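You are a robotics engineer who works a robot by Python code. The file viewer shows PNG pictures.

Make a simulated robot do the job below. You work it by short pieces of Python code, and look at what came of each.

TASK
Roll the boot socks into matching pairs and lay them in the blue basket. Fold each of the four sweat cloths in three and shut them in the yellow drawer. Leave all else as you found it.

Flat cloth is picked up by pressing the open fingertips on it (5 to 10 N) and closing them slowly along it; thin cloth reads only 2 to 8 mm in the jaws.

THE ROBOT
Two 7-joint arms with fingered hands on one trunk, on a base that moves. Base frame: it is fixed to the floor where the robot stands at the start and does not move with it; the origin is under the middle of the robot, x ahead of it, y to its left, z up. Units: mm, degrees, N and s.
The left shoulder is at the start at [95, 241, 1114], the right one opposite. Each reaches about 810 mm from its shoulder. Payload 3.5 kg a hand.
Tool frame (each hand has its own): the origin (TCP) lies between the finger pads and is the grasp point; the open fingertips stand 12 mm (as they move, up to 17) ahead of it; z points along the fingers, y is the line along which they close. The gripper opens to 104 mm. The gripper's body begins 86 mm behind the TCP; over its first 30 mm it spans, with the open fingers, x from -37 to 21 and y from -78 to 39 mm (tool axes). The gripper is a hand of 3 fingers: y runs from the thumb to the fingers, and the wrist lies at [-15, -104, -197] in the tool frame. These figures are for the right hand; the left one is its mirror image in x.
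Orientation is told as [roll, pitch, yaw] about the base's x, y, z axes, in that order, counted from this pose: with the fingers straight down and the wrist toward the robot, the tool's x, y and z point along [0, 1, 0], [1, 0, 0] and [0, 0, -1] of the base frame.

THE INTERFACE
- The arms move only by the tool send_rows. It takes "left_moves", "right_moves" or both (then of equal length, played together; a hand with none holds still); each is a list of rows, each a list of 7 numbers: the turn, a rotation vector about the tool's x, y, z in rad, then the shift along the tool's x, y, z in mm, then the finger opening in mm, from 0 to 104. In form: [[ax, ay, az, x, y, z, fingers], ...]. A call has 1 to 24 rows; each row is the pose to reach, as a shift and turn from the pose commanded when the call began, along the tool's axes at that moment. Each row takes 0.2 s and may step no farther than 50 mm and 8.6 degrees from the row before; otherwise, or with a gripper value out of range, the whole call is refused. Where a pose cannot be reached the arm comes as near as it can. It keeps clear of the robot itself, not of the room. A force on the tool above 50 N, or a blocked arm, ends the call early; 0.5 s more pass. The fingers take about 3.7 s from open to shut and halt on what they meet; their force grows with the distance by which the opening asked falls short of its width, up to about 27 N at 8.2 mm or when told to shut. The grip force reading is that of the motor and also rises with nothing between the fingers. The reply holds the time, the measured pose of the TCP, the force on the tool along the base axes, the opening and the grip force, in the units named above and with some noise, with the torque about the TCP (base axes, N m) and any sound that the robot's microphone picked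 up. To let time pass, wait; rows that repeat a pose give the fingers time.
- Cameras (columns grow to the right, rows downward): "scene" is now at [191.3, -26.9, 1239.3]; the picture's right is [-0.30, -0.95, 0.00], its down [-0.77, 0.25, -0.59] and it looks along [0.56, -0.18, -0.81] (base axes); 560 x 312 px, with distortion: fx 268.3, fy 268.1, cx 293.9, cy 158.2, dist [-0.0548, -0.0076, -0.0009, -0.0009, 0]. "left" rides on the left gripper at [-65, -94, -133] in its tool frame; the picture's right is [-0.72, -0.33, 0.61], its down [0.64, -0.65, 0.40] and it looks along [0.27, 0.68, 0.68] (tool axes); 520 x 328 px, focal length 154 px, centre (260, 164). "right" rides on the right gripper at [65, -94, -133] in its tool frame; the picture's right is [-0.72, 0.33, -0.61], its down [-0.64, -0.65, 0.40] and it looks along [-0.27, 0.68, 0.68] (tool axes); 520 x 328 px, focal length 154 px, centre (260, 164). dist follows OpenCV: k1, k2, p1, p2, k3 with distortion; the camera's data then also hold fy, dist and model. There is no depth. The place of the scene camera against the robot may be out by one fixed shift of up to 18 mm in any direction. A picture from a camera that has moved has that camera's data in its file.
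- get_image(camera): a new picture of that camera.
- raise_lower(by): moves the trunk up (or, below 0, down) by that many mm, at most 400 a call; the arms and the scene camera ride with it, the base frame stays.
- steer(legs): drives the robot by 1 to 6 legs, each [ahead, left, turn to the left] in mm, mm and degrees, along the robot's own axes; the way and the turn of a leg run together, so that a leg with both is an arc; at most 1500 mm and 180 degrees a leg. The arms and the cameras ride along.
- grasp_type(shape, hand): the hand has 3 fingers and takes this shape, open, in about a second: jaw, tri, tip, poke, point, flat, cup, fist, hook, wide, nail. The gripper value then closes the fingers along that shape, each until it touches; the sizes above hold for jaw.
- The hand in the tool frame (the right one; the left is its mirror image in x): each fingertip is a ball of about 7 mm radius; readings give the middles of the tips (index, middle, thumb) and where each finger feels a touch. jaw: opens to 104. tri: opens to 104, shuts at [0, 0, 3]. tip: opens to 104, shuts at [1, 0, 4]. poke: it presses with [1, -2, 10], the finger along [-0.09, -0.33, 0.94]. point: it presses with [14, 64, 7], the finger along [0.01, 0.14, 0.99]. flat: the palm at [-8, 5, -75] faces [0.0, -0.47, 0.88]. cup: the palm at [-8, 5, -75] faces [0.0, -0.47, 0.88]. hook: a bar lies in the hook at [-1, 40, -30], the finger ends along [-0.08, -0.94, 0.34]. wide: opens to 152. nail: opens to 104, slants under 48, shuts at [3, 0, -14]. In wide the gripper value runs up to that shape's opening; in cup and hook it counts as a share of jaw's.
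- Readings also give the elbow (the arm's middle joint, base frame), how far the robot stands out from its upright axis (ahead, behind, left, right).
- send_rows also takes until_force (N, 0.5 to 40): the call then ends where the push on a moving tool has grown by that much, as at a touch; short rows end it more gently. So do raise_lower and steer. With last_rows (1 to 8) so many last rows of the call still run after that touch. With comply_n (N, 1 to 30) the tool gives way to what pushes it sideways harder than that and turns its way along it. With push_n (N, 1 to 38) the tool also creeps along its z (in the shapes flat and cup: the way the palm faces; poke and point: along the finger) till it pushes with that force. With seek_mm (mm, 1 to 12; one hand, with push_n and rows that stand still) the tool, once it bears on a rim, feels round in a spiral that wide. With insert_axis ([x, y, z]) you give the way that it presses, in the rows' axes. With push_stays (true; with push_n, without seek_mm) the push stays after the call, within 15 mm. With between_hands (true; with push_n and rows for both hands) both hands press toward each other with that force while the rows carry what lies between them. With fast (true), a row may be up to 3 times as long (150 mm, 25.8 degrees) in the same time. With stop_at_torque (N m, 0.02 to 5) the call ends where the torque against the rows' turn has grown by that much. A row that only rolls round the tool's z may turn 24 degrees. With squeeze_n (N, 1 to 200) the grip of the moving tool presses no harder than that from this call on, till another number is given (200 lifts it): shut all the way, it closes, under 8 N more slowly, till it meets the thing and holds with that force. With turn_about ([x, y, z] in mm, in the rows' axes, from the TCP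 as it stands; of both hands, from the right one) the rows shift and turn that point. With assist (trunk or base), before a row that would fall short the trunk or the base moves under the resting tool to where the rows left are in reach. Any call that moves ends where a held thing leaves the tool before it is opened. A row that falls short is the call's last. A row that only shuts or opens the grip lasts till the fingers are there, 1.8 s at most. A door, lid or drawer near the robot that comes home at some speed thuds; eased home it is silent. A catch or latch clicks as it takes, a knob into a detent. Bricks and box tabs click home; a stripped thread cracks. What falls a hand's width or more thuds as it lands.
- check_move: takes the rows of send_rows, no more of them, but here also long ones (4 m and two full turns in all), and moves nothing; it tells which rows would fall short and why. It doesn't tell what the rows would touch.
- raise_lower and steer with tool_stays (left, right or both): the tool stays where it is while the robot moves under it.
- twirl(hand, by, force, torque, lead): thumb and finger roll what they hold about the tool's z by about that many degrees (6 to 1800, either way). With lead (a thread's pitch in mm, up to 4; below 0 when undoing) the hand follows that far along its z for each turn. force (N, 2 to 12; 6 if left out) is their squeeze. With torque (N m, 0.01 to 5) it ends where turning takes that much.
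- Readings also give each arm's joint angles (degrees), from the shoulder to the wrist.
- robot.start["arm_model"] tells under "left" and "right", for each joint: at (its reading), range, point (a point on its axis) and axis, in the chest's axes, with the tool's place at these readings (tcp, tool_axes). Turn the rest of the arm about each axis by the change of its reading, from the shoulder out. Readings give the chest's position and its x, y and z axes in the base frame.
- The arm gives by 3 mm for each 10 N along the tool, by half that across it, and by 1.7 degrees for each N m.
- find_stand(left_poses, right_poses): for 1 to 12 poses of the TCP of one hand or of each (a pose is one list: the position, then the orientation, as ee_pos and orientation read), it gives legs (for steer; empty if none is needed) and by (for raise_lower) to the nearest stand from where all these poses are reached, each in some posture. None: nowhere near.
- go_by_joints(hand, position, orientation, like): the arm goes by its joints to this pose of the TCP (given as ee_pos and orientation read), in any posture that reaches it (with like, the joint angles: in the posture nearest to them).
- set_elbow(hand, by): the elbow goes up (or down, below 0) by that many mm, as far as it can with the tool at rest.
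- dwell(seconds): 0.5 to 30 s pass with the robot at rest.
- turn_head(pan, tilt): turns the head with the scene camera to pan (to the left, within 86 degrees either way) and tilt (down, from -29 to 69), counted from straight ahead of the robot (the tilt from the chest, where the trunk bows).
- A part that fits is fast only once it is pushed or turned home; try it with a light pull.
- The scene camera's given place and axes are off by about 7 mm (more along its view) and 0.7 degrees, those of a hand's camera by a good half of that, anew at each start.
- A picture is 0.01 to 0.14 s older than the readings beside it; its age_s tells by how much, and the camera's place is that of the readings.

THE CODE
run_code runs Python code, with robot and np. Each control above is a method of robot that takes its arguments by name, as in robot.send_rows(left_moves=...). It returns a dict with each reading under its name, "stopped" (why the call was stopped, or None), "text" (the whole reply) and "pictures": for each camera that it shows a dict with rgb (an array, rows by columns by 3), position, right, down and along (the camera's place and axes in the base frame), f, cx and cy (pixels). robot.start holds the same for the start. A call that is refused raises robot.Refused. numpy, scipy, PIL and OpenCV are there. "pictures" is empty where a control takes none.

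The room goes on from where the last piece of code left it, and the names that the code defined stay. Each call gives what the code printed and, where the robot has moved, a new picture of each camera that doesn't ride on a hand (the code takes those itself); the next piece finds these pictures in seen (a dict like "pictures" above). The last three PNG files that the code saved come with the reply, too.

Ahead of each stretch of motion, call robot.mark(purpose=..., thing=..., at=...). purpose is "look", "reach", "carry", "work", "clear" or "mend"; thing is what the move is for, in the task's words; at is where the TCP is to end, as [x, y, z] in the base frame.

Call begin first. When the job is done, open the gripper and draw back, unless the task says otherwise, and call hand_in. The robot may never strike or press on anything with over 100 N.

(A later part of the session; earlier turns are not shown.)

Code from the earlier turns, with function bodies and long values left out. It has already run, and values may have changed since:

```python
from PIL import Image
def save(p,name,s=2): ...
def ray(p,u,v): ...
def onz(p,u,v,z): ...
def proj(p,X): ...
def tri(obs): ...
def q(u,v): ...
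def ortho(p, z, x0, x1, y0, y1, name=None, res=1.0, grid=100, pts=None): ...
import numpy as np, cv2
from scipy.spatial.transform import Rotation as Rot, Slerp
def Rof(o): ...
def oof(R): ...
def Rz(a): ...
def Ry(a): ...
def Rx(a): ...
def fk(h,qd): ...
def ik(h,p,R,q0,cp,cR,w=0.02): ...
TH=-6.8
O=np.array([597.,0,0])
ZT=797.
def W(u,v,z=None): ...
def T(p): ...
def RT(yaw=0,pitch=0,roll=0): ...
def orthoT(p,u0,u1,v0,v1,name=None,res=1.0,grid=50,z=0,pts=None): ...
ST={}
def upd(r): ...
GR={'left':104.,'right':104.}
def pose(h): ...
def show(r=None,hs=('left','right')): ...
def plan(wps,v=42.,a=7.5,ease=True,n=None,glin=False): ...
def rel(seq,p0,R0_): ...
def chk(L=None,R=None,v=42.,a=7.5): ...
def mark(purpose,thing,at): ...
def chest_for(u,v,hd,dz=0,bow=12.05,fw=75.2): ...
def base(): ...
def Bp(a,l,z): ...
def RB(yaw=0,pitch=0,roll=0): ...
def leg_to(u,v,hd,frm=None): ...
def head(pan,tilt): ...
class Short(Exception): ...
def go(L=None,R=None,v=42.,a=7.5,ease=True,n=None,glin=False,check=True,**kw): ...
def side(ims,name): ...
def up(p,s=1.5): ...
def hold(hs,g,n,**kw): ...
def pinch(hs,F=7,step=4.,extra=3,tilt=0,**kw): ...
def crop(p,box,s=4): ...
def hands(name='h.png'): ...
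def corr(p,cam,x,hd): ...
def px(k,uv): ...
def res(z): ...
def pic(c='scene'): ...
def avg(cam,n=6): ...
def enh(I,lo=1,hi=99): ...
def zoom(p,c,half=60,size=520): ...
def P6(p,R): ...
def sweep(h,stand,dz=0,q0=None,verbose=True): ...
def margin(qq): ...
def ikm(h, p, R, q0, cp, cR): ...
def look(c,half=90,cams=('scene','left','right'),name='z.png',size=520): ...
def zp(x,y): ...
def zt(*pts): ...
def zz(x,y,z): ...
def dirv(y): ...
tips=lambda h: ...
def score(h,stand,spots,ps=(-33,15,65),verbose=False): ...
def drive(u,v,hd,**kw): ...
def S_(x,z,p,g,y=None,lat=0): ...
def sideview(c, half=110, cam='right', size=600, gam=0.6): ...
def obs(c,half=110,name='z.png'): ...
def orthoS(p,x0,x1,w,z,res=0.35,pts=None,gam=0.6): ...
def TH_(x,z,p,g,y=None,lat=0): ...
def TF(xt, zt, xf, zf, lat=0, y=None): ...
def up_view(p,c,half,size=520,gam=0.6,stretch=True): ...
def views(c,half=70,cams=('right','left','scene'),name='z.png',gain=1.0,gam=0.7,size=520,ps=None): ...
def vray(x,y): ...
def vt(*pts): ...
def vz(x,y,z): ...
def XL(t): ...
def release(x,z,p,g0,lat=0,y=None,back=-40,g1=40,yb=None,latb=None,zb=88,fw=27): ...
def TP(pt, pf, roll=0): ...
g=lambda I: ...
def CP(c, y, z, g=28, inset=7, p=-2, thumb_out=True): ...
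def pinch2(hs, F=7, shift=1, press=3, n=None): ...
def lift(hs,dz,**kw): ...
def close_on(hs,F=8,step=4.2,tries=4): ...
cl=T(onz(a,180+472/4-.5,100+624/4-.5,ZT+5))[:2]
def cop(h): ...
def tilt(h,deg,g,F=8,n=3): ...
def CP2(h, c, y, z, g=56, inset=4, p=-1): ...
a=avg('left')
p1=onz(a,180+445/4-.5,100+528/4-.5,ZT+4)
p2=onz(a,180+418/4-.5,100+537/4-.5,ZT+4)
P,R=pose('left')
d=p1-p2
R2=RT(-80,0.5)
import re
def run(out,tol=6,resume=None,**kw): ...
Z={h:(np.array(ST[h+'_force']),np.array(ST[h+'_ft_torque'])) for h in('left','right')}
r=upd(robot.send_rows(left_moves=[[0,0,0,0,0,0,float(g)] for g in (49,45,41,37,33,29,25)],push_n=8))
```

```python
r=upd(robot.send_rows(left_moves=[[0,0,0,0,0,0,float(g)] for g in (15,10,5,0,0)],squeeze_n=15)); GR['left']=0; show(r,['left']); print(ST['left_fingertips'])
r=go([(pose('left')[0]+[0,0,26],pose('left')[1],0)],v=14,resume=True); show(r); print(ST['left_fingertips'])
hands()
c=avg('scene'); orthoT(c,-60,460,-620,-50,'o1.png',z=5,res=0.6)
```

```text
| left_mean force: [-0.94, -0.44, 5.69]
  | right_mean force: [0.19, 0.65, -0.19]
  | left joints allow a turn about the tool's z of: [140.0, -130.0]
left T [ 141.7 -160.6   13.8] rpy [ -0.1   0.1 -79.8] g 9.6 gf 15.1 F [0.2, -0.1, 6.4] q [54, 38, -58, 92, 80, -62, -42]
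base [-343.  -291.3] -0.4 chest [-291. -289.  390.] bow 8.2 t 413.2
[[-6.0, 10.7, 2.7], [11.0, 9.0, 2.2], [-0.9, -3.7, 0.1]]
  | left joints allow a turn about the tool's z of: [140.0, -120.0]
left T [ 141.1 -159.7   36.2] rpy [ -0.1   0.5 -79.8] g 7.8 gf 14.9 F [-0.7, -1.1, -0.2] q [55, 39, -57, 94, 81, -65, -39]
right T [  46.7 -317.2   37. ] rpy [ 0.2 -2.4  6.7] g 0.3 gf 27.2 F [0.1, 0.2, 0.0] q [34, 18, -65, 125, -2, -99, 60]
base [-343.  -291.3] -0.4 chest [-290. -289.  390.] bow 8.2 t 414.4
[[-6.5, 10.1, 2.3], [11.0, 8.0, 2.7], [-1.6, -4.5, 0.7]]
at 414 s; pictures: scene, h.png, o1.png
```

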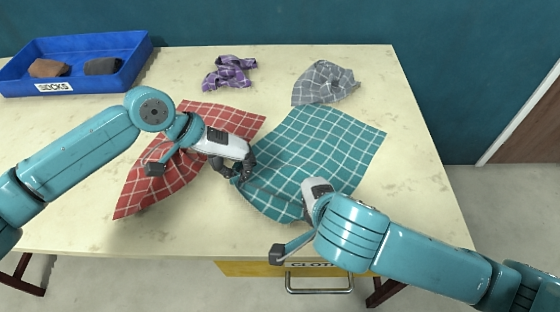

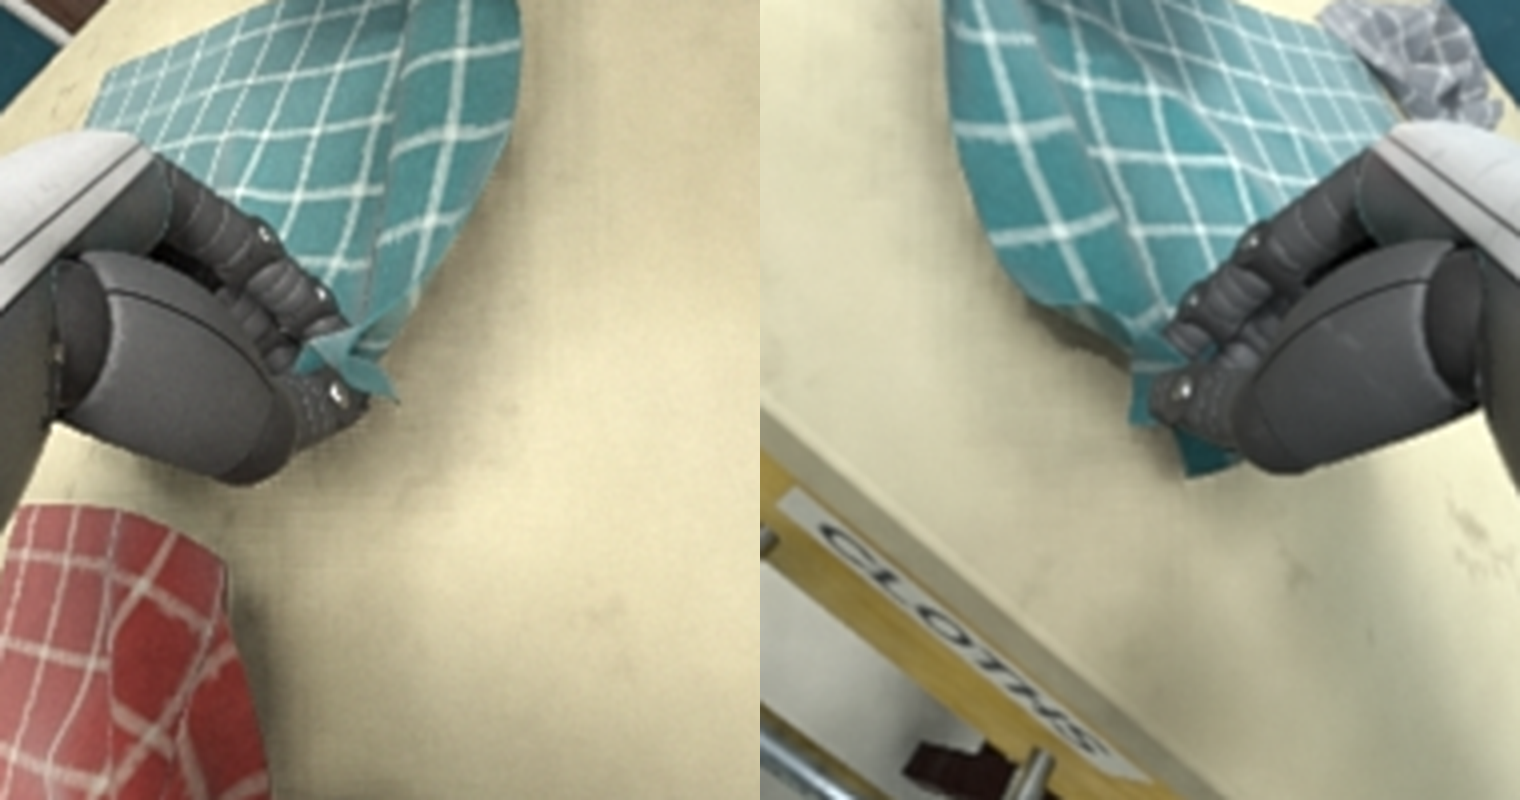

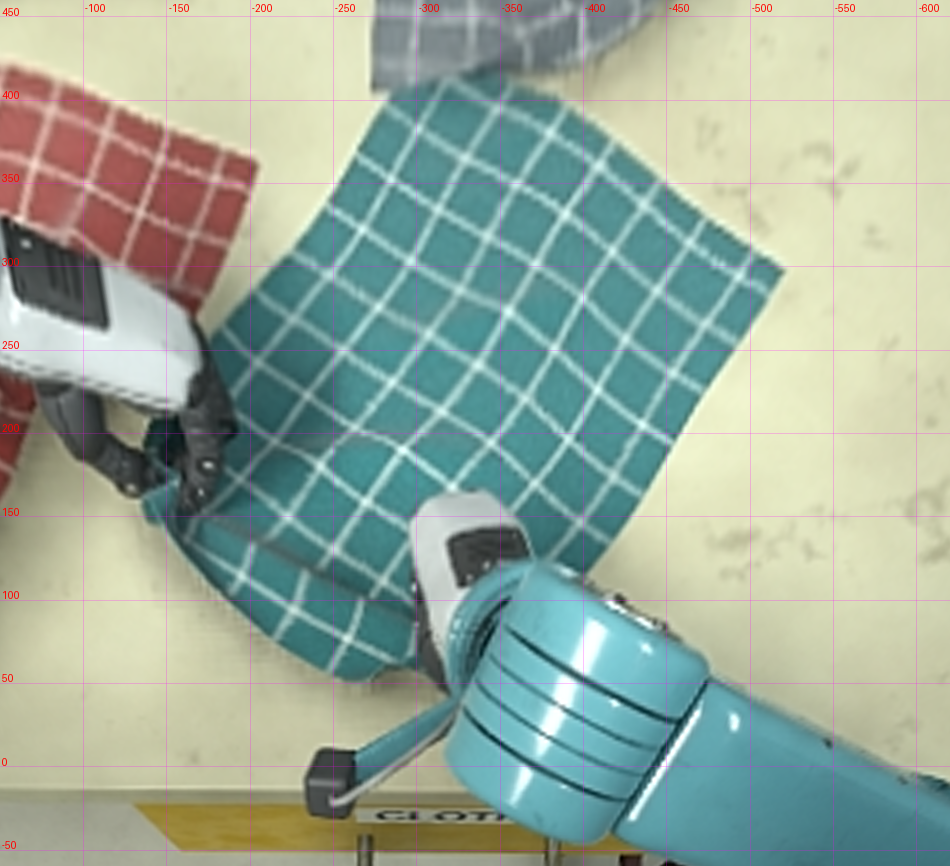

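```python
def spread(hs,g=52,z=16,n=9,keep='fingers',F=None):
    W_={}
    for h in hs:
        P,R=pose(h); P=P.copy(); P[2]=ZT+z; W_[h[0].upper()]=[(P,R,0)]
    go(**W_,v=12,ease=False,resume=True)
    for h in hs:
        P,R=pose(h); d=R[:,1].copy(); d[2]=0; d/=np.linalg.norm(d)
        W_[h[0].upper()]=[(P+d*(g/2-2)*(-1 if keep=='fingers' else 1 if keep=='thumb' else 0),R,g)]
    return go(**W_,n=n,ease=False,glin=True,resume=True,check=False,**({'push_n':F} if F else {}))
mark('mend','teal sweat cloth',pose('right')[0])
r=spread(['left','right'],g=52,z=16.5); show(r)
r=go([(pose('left')[0]+[0,0,30],pose('left')[1],52),(W(165,-95,110),RT(-95),40)],[(pose('right')[0]+[0,0,30],pose('right')[1],52),(W(0,-400,110),RT(35),40)]); show(r)
c=avg('scene'); orthoT(c,-60,460,-620,-50,'o1.png',z=4,res=0.6)
```

```text
| left joints allow a turn about the tool's z of: [140.0, -150.0]
  | right joints allow a turn about the tool's z of: [40.0, -270.0]
left T [ 136.9 -136.2   17.2] rpy [ -0.1   0.4 -79.8] g 49.2 gf 0.2 F [-0.3, -0.5, -0.4] q [52, 42, -57, 93, 82, -63, -44]
right T [  23.1 -320.5   16.9] rpy [ 0.2 -2.4  6.7] g 51.3 gf 0.0 F [0.0, 0.0, 0.6] q [30, 20, -67, 126, -7, -98, 62]
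base [-343.  -291.3] -0.4 chest [-290. -289.  390.] bow 8.2 t 417.6
right hand would fall short: row 5, 6 (row 5: joint 4 at its end (1 is at the shoulder); short by 19.0 mm and 4.0 degrees; the last pose is in reach with the trunk moved by 50.0 mm; with assist the robot looks for a place from which the rows are in reach)
left fingertips at the last pose, as now bent (base frame): [[737.0, -144.0, 903.0], [754.0, -148.0, 903.0], [757.0, -80.0, 904.0]]
right fingertips at the last pose, as now bent (base frame): [[576.0, -376.0, 903.0], [584.0, -391.0, 903.0], [519.0, -413.0, 904.0]]
Traceback (most recent call last):
  File "code100", line 13, in <module>
    r=go([(pose('left')[0]+[0,0,30],pose('left')[1],52),(W(165,-95,110),RT(-95),40)],[(pose('right')[0]+[0,0,30],pose('right')[1],52),(W(0,-400,110),RT(35),40)]); show(r)
  File "code7", line 27, in go
    if 'fall short' in c: print(c); raise Short('check failed, nothing moved')
                                    ^^^^^^^^^^^^^^^^^^^^^^^^^^^^^^^^^^^^^^^^^^
Short: check failed, nothing moved
at 418 s; pictures: scene
```

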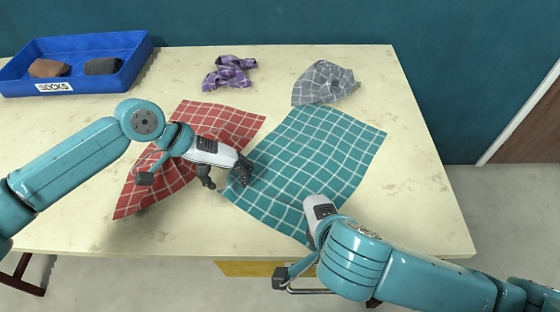

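```python
def EP(h,c,y,z,g=48,p=0.3,off=None):
    # the cloth corner c under the thumb; closing along yaw y
    R=RT(y,p); q=np.array([(2 if h=='left' else -1) if off is None else off,-(g/2+13),11.]); P=W(*c,0)-R@q; P[2]=ZT+z
    return (P,R,g)
def ortho_raw(p,c,half,z,res=0.5):
    n=int(2*half/res); g=half-(np.arange(n)+.5)*res
    U,V=np.meshgrid(c[0]+g,c[1]+g,indexing='ij'); X=np.stack([U.ravel(),V.ravel(),np.full(n*n,ZT+z)],1)@Rz(TH).T+O
    uv=proj(p,X).astype(np.float32).reshape(n,n,2); return cv2.remap(p['rgb'],uv[...,0],uv[...,1],cv2.INTER_CUBIC),U,V
def find_corner(p,c,ang,z=4,rad=28):
    im,U,V=ortho_raw(p,c,rad+12,z); f=im.astype(float)+1; s=f.sum(2)
    ch=np.stack([f[...,0]/s,f[...,2]/s],2)
    d=dirv(ang); out=((U-c[0])*d[0]+(V-c[1])*d[1]>rad*0.8)&(s>150)
    tab=np.median(ch[out],0); tb=np.median(s[out])
    dist=np.linalg.norm(ch-tab,axis=2); m=(dist>0.03)&(s>0.2*tb)&(np.hypot(U-c[0],V-c[1])<rad)
    m=cv2.morphologyEx(m.astype(np.uint8),cv2.MORPH_OPEN,np.ones((3,3),np.uint8))>0
    sc=np.where(m,(U-c[0])*d[0]+(V-c[1])*d[1],-1e9); i=np.unravel_index(np.argmax(sc),sc.shape)
    return np.array([U[i],V[i]])
def corners(cs,angs,z=4,name='o1.png',auto=True):
    out={};ims=[]
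    for h in cs:
        p=avg(h,4); c=np.array(cs[h],float); out[h]=find_corner(p,c,angs[h],z) if auto else c
        ims.append(orthoT(p,c[0]-70,c[0]+70,c[1]-70,c[1]+70,None,res=0.28,grid=20,z=z,pts=[out[h]]))
    side(ims,name); print({h:out[h].round(1) for h in out}); return out
cl,cr=(140,-119),(0,-323); ax=-37
Lw=[(pose('left')[0]+[0,0,25],pose('left')[1],48),EP('left',cl,ax-82,52)]; Rw=[(pose('right')[0]+[0,0,25],pose('right')[1],48),EP('right',cr,ax+82,52)]
mark('reach','teal sweat cloth',Rw[-1][0])
r=go(Lw,Rw,v=25,a=8); show(r)
C=corners({'left':cl,'right':cr},{'left':ax+135,'right':ax-135})
```

```text
| left joints allow a turn about the tool's z of: [110.0, -150.0]
  | right joints allow a turn about the tool's z of: [50.0, -220.0]
left T [ 120.4 -150.1   51.3] rpy [   0.1    0.2 -119. ] g 48.0 gf 0.1 F [-0.5, 0.3, -0.2] q [62, 33, -59, 82, 95, -87, -79]
right T [  25.4 -295.4   51.6] rpy [-0.1  0.4 45. ] g 47.7 gf 0.0 F [-0.7, 0.1, 0.4] q [42, 26, -64, 127, 25, -82, 33]
base [-343.  -291.3] -0.4 chest [-290. -289.  390.] bow 8.2 t 419.3
{'left': array([ 124.2, -118.8]), 'right': array([ -27.8, -326.2])}
at 419 s; pictures: scene, o1.png
```

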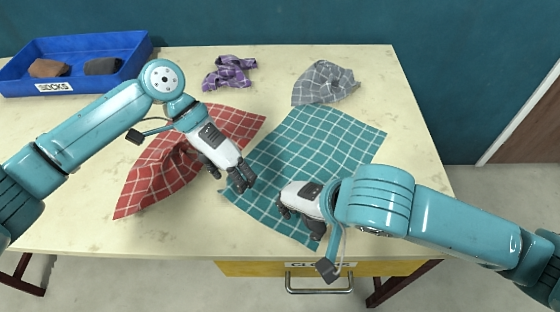

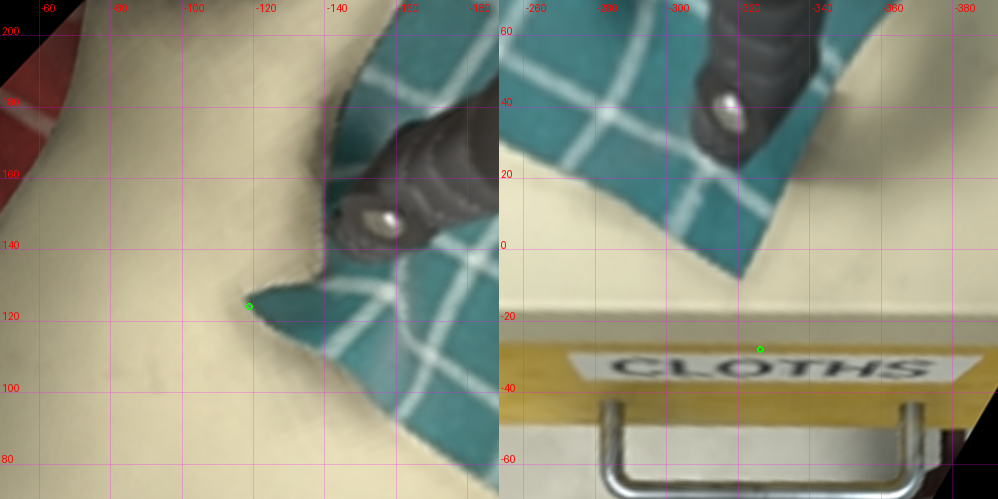

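```python
def grab(hs,F=8,sq=15,verbose=True):
    g={h:GR[h] for h in hs}; r=hold(hs,g,4,push_n=F)
    if verbose: print({h:(cop(h),T(pose(h)[0])[2].round(1),ST.get(h+'_touch') if h+'_touch' in r else None) for h in hs})
    for k in range(5):
        g={h:ST[h+'_gripper_width'] if k else GR[h] for h in hs}
        n=max(1,int(np.ceil(max(g.values())/4.5)))
        args={h+'_moves':[[0,0,0,0,0,0,float(max(0,g[h]*(1-(i+1)/n)))] for i in range(n+1)] for h in hs}
        r=upd(robot.send_rows(**args,push_n=F,squeeze_n=sq))
        if not r['stopped']: break
        print('  (',r['stopped'][:60],[ST[h+'_gripper_width'] for h in hs],')')
        if 'held thing' not in r['stopped']: break
    for h in hs: GR[h]=0.
    return r
def zero():
    for h in('left','right'): Z[h]=(np.array(ST[h+'_force']),np.array(ST[h+'_ft_torque']))
cl,cr=(125,-117),(-8,-321); ax=-34
zero()
r=go([EP('left',cl,ax-82,34),EP('left',cl,ax-82,18)],[EP('right',cr,ax+82,34),EP('right',cr,ax+82,18)],v=14,ease=False)
mark('work','teal sweat cloth',pose('right')[0])
r=grab(['left','right']); show(r)
r=lift(['left','right'],30,v=16,resume=True); show(r)
hands()
```

```text
{'left': ((np.float64(6.8), np.float64(1.1), array([-0.7, -0.2, -8.9])), np.float64(15.0), None), 'right': ((np.float64(-24.0), np.float64(5.4), array([-0.8,  0.1, -9.6])), np.float64(15.6), None)}
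  | left_mean force: [-3.39, -3.73, 7.75]
  | right_mean force: [3.08, 3.57, 7.34]
  | right_touch: [[10.0, 14.8, 12.4], -, -]
  | left joints allow a turn about the tool's z of: [120.0, -180.0]
  | right joints allow a turn about the tool's z of: [70.0, -220.0]
left T [ 104.5 -154.5   15.1] rpy [  -0.1   -0.4 -116.1] g 9.0 gf 14.7 F [-6.6, -7.2, 8.6] q [57, 34, -59, 84, 93, -82, -78]
right T [  18.2 -290.3   14.6] rpy [ 0.1 -1.  48.1] g 13.5 gf 14.6 F [5.8, 5.8, 9.3] q [39, 27, -67, 123, 22, -73, 29]
base [-343.  -291.3] -0.4 chest [-291. -289.  391.] bow 8.1 t 426.1
  | left joints allow a turn about the tool's z of: [120.0, -150.0]
  | right joints allow a turn about the tool's z of: [60.0, -220.0]
left T [ 105.4 -151.6   39.7] rpy [  -0.2    0.2 -116.1] g 4.8 gf 15.1 F [-4.4, -3.9, -0.3] q [59, 35, -58, 87, 94, -84, -75]
right T [  16.9 -291.2   38.8] rpy [ 0.1 -0.1 48.1] g 8.1 gf 15.3 F [3.5, 4.0, -0.2] q [41, 26, -66, 126, 25, -79, 30]
base [-343.  -291.3] -0.4 chest [-290. -289.  390.] bow 8.2 t 427.6
Traceback (most recent call last):
  File "code102", line 22, in <module>
    r=lift(['left','right'],30,v=16,resume=True); show(r)
  File "code88", line 9, in lift
    return go(**{h[0].upper():[(pose(h)[0]+[0,0,dz],pose(h)[1],GR[h])] for h in hs},**kw)
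  File "code7", line 28, in go
    return run(out,**kw)
  File "code98", line 25, in run
    show(r); raise Short('pose not reached')
             ^^^^^^^^^^^^^^^^^^^^^^^^^^^^^^^
Short: pose not reached
at 428 s; pictures: scene
```

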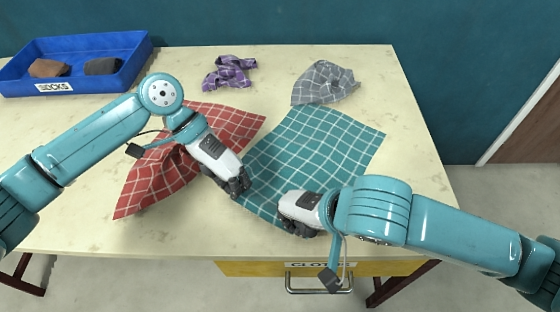

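```python
p=pic('scene'); save(p,'s.png',2)
hands('h.png')
print(pose('left'),pose('right'),base())
```

```text
(array([ 683.7, -163. ,  836.7]), array([[ 0.8, -0.5, -0. ],
       [-0.5, -0.8,  0. ],
       [-0. , -0. , -1. ]])) (array([ 579.3, -291.2,  835.8]), array([[-0.7,  0.8,  0. ],
       [ 0.8,  0.7,  0. ],
       [ 0. ,  0. , -1. ]])) (array([ 221.9, -248.6,    0. ]), -7.2)
at 428 s; pictures: s.png, h.png
```

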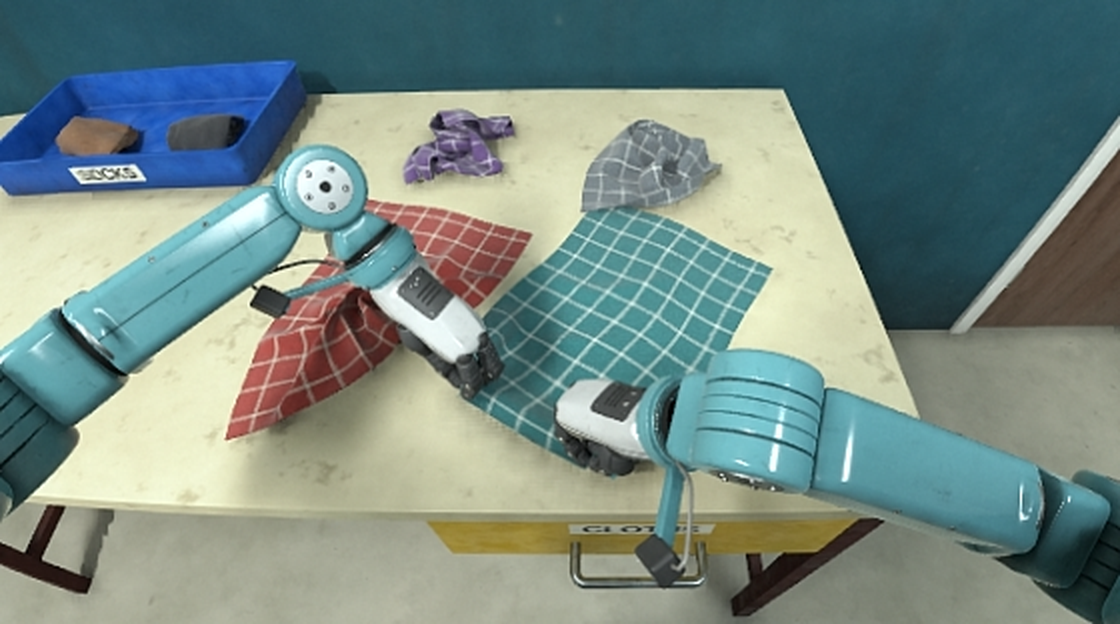

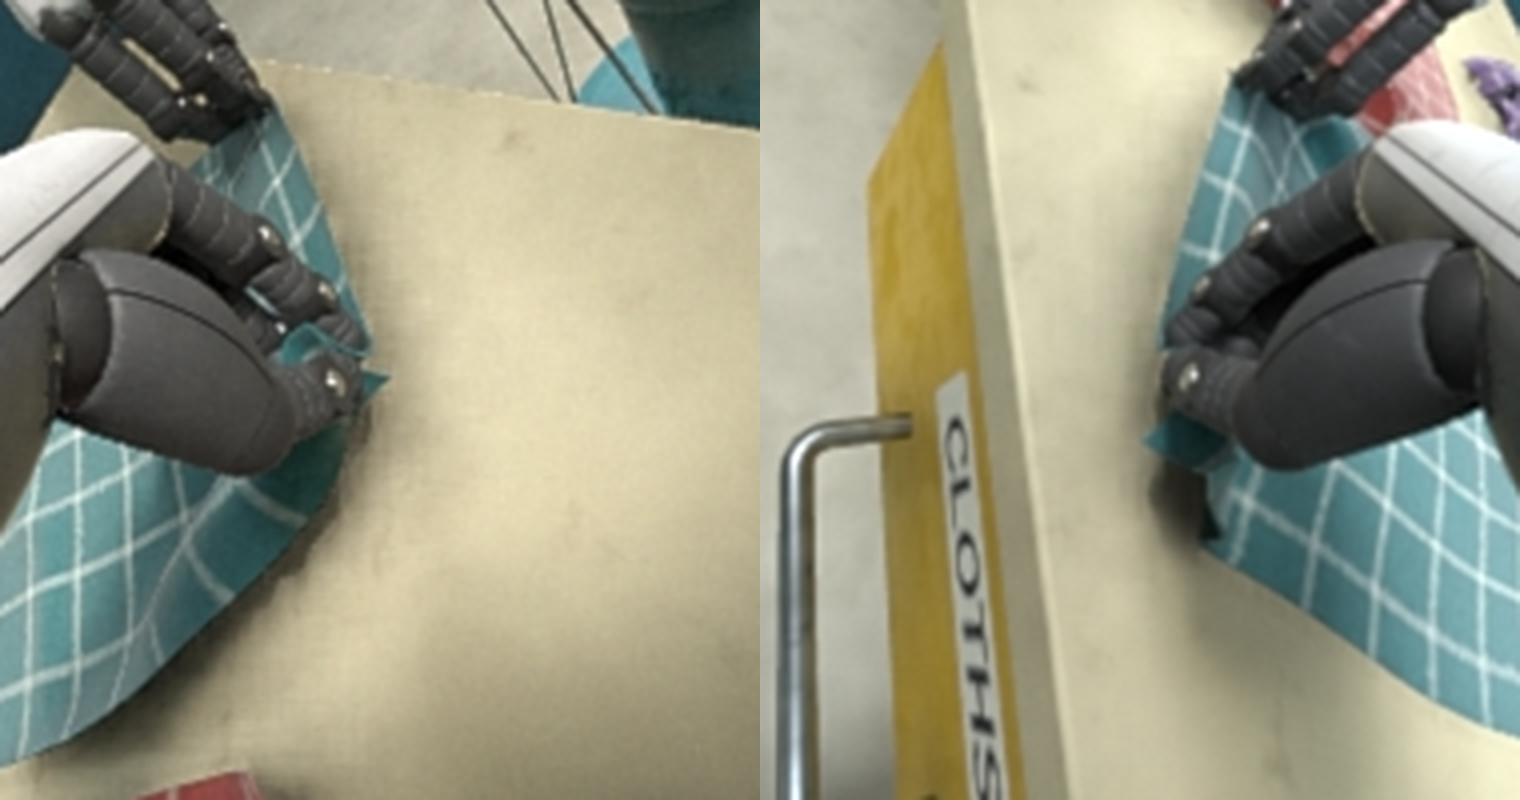

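```python
show()
print(ST['left_fingertips'],ST['right_fingertips'])
```

```text
left T [ 105.4 -151.6   39.7] rpy [  -0.2    0.2 -116.1] g 4.8 gf 15.1 F [-4.4, -3.9, -0.3] q [59, 35, -58, 87, 94, -84, -75]
right T [  16.9 -291.2   38.8] rpy [ 0.1 -0.1 48.1] g 8.1 gf 15.3 F [3.5, 4.0, -0.2] q [41, 26, -66, 126, 25, -79, 30]
base [-343.  -291.3] -0.4 chest [-290. -289.  390.] bow 8.2 t 427.6
[[-6.9, 11.8, 5.2], [10.8, 8.0, 2.8], [-2.1, 0.4, -0.3]] [[5.9, 14.1, 3.9], [-11.2, 9.8, 3.1], [1.8, -0.4, -0.8]]
at 428 s; pictures: none, as the robot has not moved
```

```python
p=avg('scene',6); orthoT(p,-100,740,-650,250,'o.png',res=0.8,z=4)
```

```text
at 428 s; pictures: o.png
```

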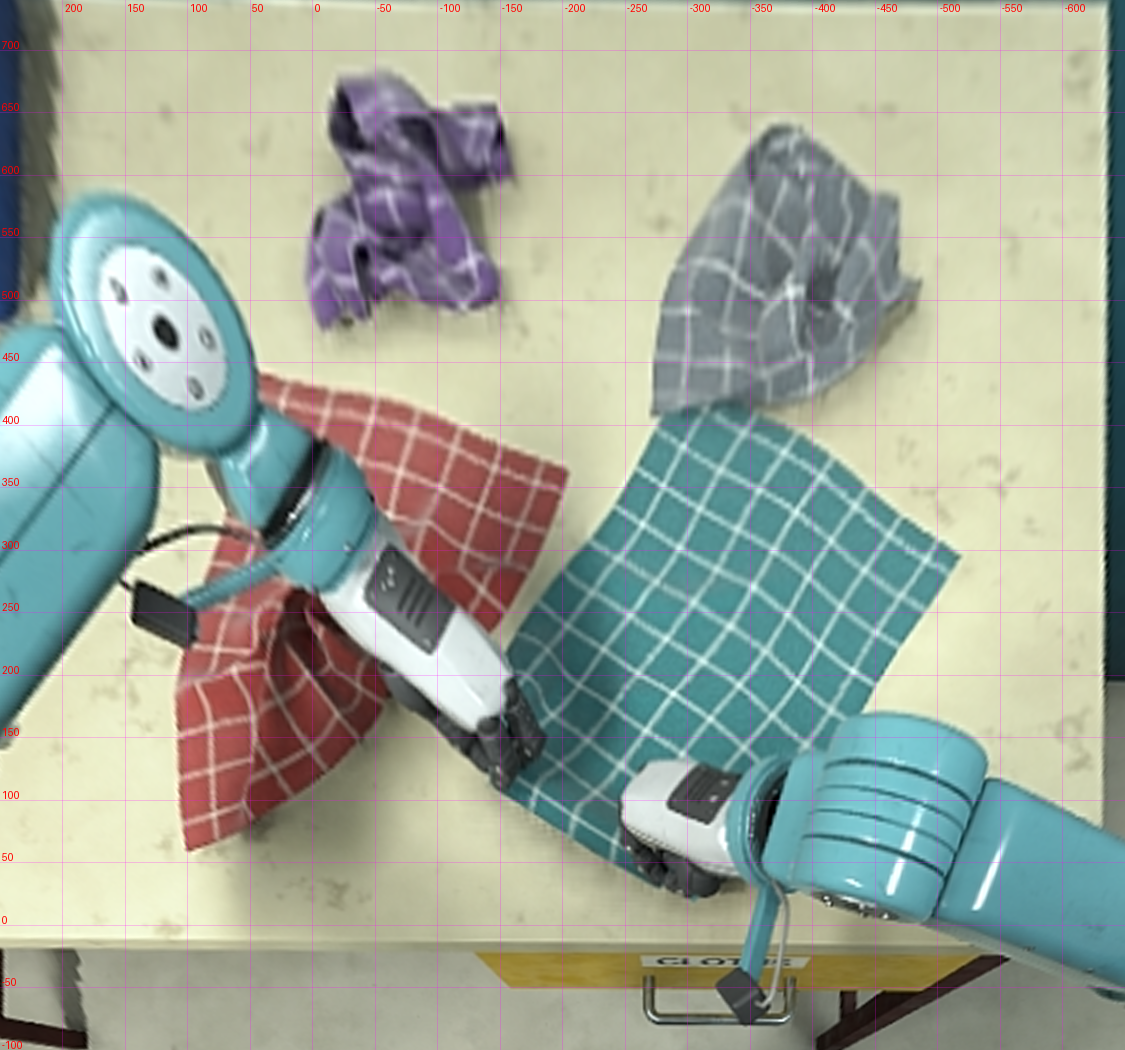

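```python
HO=dict(sp=158,yl=6.3,yr=-9.5)
def two(u,v,z,ang=0,sp=None,roll=0,g=0,yl=None,yr=None):
    sp=HO['sp'] if sp is None else sp; yl=HO['yl'] if yl is None else yl; yr=HO['yr'] if yr is None else yr
    d=dirv(ang+90); c=np.array([u,v]); ax=Rz(TH)@np.array([*d,0]); Q=Rot.from_rotvec(ax*np.radians(roll)).as_matrix()
    return (W(*(c+d*sp/2),z),Q@RT(ang-90+yl,0.3),g),(W(*(c-d*sp/2),z),Q@RT(ang+90+yr,0.3),g)
def go2(*wps,dry=False,**kw):
    P=[two(*w) for w in wps]; L=[p[0] for p in P]; R=[p[1] for p in P]
    if dry: return chk(L,R)
    return go(L=L,R=R,**kw)
wp=[(75,-240,75,-31),(130,-330,190,-22),(110,-440,275,-5),(30,-470,275,0)]
print(go2(*wp,dry=True))
```

```text
every row is in reach
left fingertips at the last pose, as now bent (base frame): [[574.0, -402.0, 1067.0], [593.0, -399.0, 1069.0], [580.0, -391.0, 1072.0]]
right fingertips at the last pose, as now bent (base frame): [[560.0, -534.0, 1069.0], [574.0, -542.0, 1070.0], [559.0, -549.0, 1074.0]]
at 428 s; pictures: scene
```

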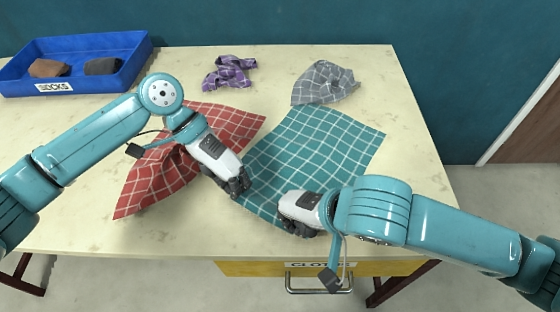

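```python
mark('work','teal sweat cloth',two(30,-470,275)[1][0])
r=go2(*wp,v=30,resume=True); show(r)
p=avg('scene',4); save(p,'s.png',2)
a,b=avg('left',3),avg('right',3); side([Image.fromarray(a['rgb']).resize((780,492),Image.BICUBIC),Image.fromarray(b['rgb']).resize((780,492),Image.BICUBIC)],'h.png')
```

```text
| left joints allow a turn about the tool's z of: [110.0, -140.0]
  | right joints allow a turn about the tool's z of: [60.0, -160.0]
left T [  30.6 -390.2  275. ] rpy [  0.4   0.5 -83.8] g 4.5 gf 15.5 F [-0.7, -1.1, -0.8] q [87, 6, -62, 106, 78, -83, 10]
right T [  29.1 -548.7  276.2] rpy [-0.1  0.4 80.5] g 5.7 gf 15.2 F [0.3, 1.8, 0.4] q [56, 65, -21, 122, 111, -92, -28]
base [-343.  -291.3] -0.4 chest [-290. -289.  391.] bow 8.2 t 431.5
at 433 s; pictures: scene, s.png, h.png
```

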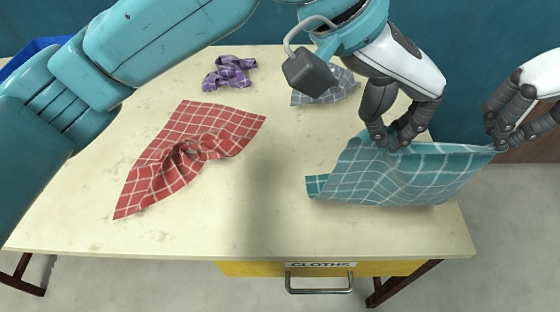

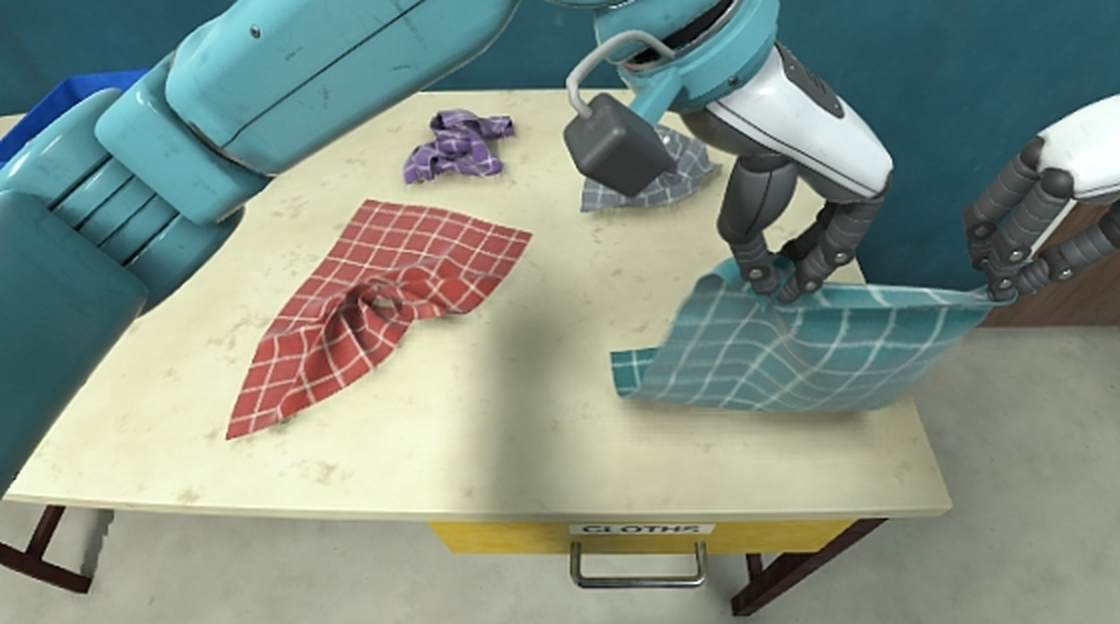

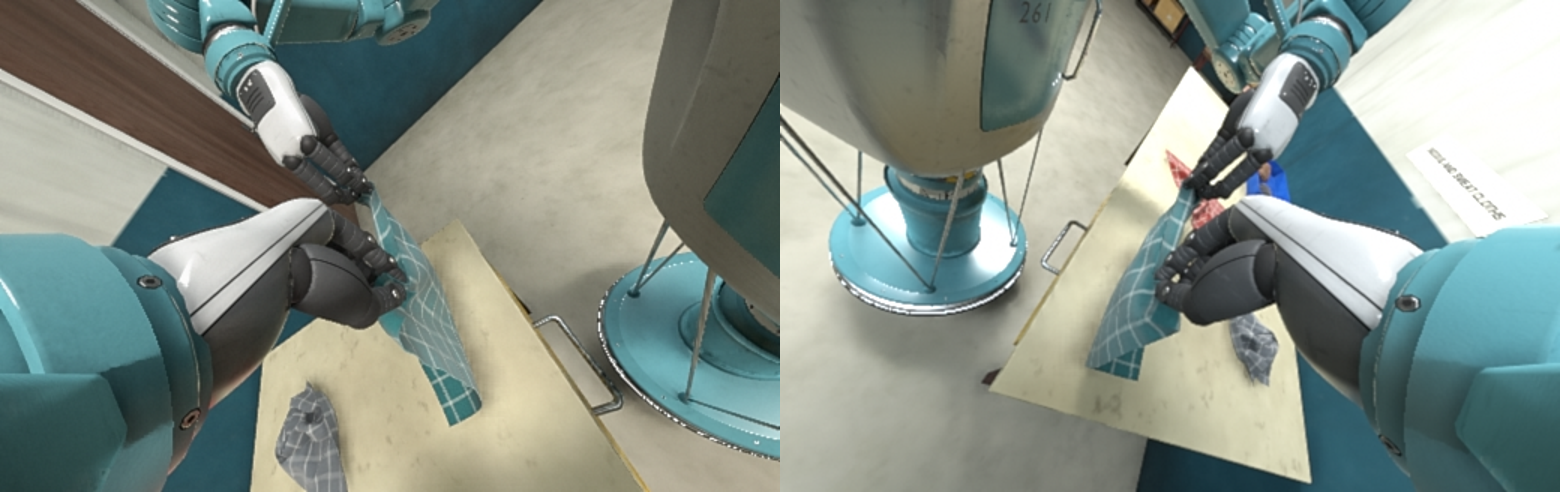

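```python
def ortho3(u0,u1,v0,v1,res=0.8,z=4,cams=('left','scene','right'),name='o.png',grid=50,pts=None):
    ps=[avg(c,4) for c in cams]; side([orthoT(p,u0,u1,v0,v1,None,res=res,z=z,grid=grid,pts=pts) for p in ps],name); return ps
ps=ortho3(-20,320,-640,-260,res=0.7)
```

```text
at 433 s; pictures: o.png
```

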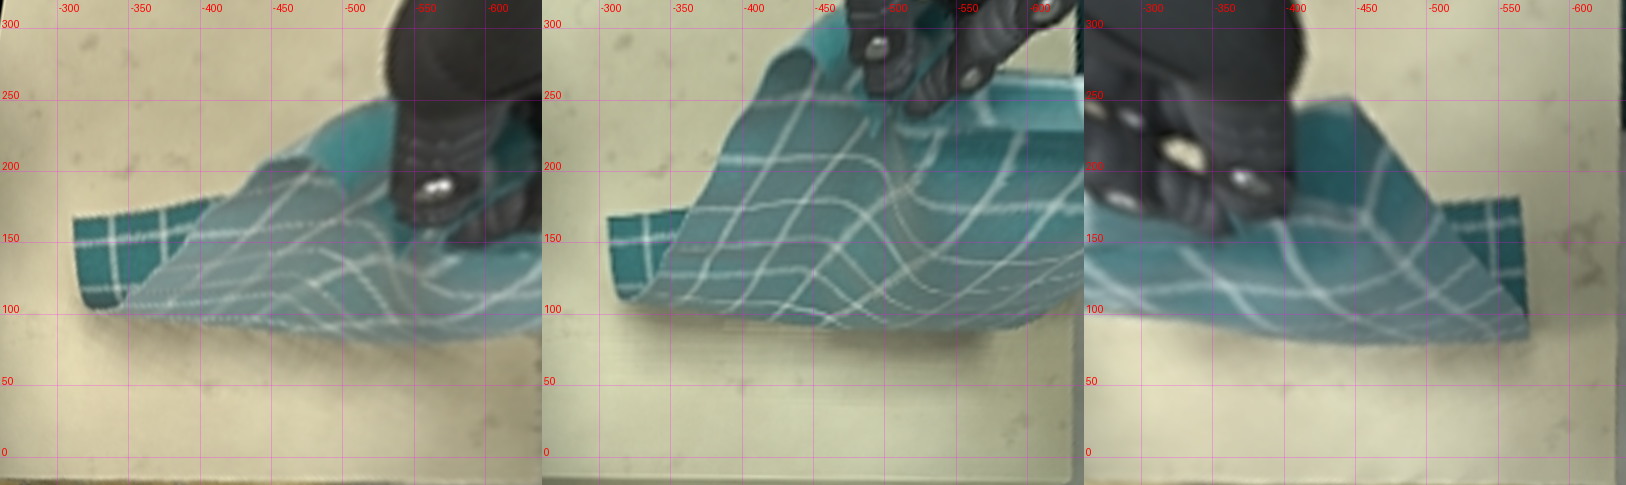

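```python
cl=lambda u:-437+(u-175)*np.tan(np.radians(2.9))
wp=[(25,cl(25)-6,245,2.9),(100,cl(100),172,2.9)]
mark('work','teal sweat cloth',two(*wp[-1])[1][0])
r=go2(*wp,v=22,resume=True); show(r)
ps=ortho3(-20,320,-640,-260,res=0.7,z=10)
side([Image.fromarray(p['rgb']).resize((780,492),Image.BICUBIC) for p in (ps[0],ps[2])],'h.png'); save(ps[1],'s.png',2)
```

```text
| left joints allow a turn about the tool's z of: [100.0, -160.0]
  | right joints allow a turn about the tool's z of: [180.0, -150.0]
left T [  96.  -362.2  171.3] rpy [ -0.2   0.3 -80.7] g 4.5 gf 14.7 F [-1.3, -2.0, 0.5] q [76, 13, -67, 99, 72, -73, -3]
right T [ 104.2 -520.5  170.9] rpy [ 0.3  0.3 83.2] g 5.4 gf 15.1 F [0.0, 2.0, 0.2] q [53, 52, -32, 107, 94, -88, -41]
base [-343.  -291.3] -0.4 chest [-291. -289.  391.] bow 8.2 t 435.1
at 436 s; pictures: scene, o.png, h.png, s.png
```

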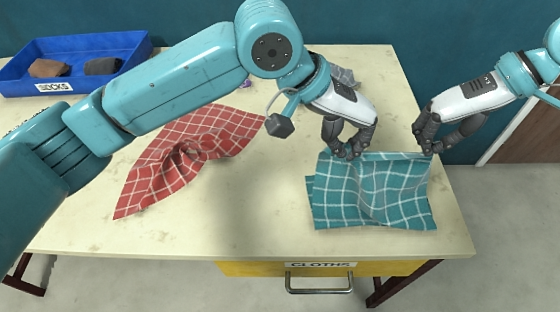

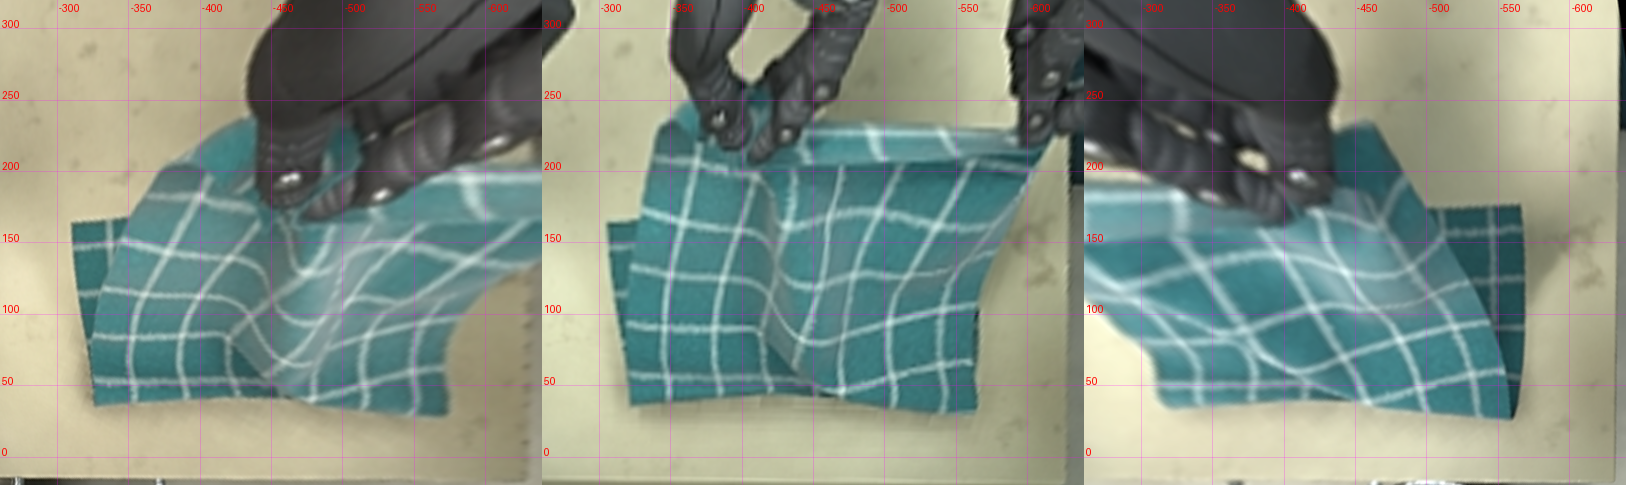

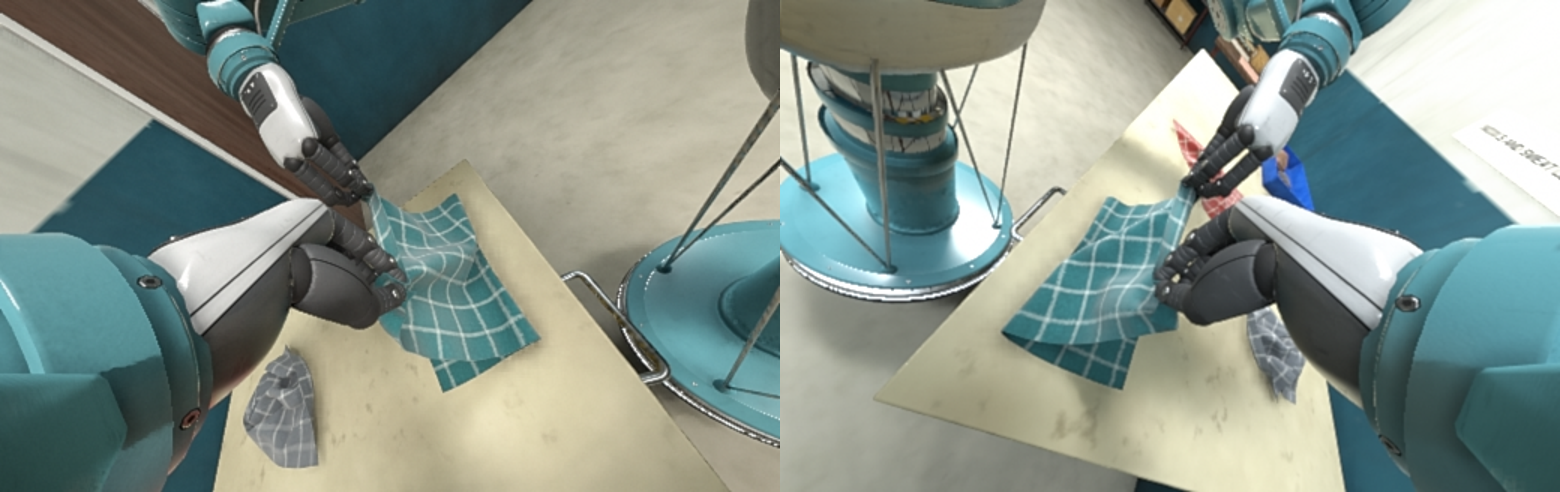

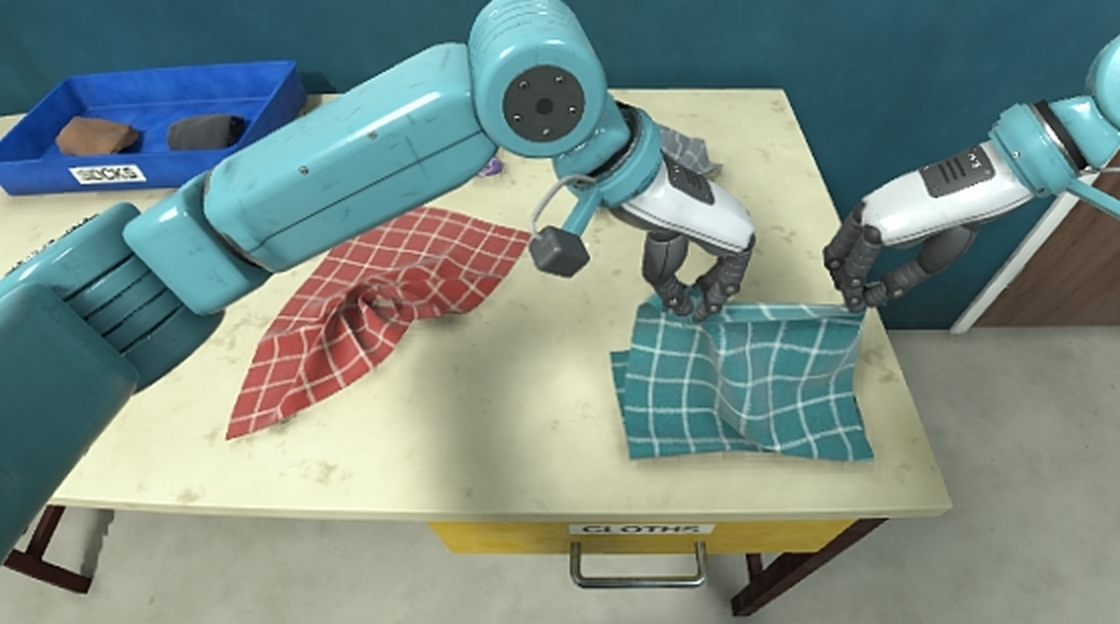

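```python
def twz(u,v,zl,zr,ang=0,**k):
    L,R=two(u,v,0,ang,sp=np.sqrt(k.pop('sp',HO['sp'])**2-(zl-zr)**2),**k)
    return (L[0]+[0,0,zl],L[1],L[2]),(R[0]+[0,0,zr],R[1],R[2])
def goP(*P,**kw): return go(L=[p[0] for p in P],R=[p[1] for p in P],**kw)
P=[twz(124,cl(124),156,178,4),twz(160,cl(160),122,140,4)]
mark('work','teal sweat cloth',P[-1][1][0])
r=goP(*P,v=20,resume=True); show(r)
ps=ortho3(-20,320,-640,-260,res=0.7,z=8)
side([Image.fromarray(p['rgb']).resize((780,492),Image.BICUBIC) for p in (ps[0],ps[2])],'h.png')
```

```text
| left joints allow a turn about the tool's z of: [60.0, -140.0]
  | right joints allow a turn about the tool's z of: [200.0, -130.0]
left T [ 153.8 -359.3  122.1] rpy [ -0.2   0.2 -79.9] g 4.5 gf 14.9 F [-1.3, -1.5, 0.9] q [73, 11, -67, 82, 73, -68, -17]
right T [ 165.2 -516.1  139.7] rpy [ 0.3  0.3 84.4] g 5.4 gf 14.9 F [0.2, 2.2, 0.0] q [58, 42, -37, 89, 89, -89, -52]
base [-343.  -291.3] -0.4 chest [-291. -289.  391.] bow 8.2 t 437.1
at 437 s; pictures: scene, o.png, h.png
```

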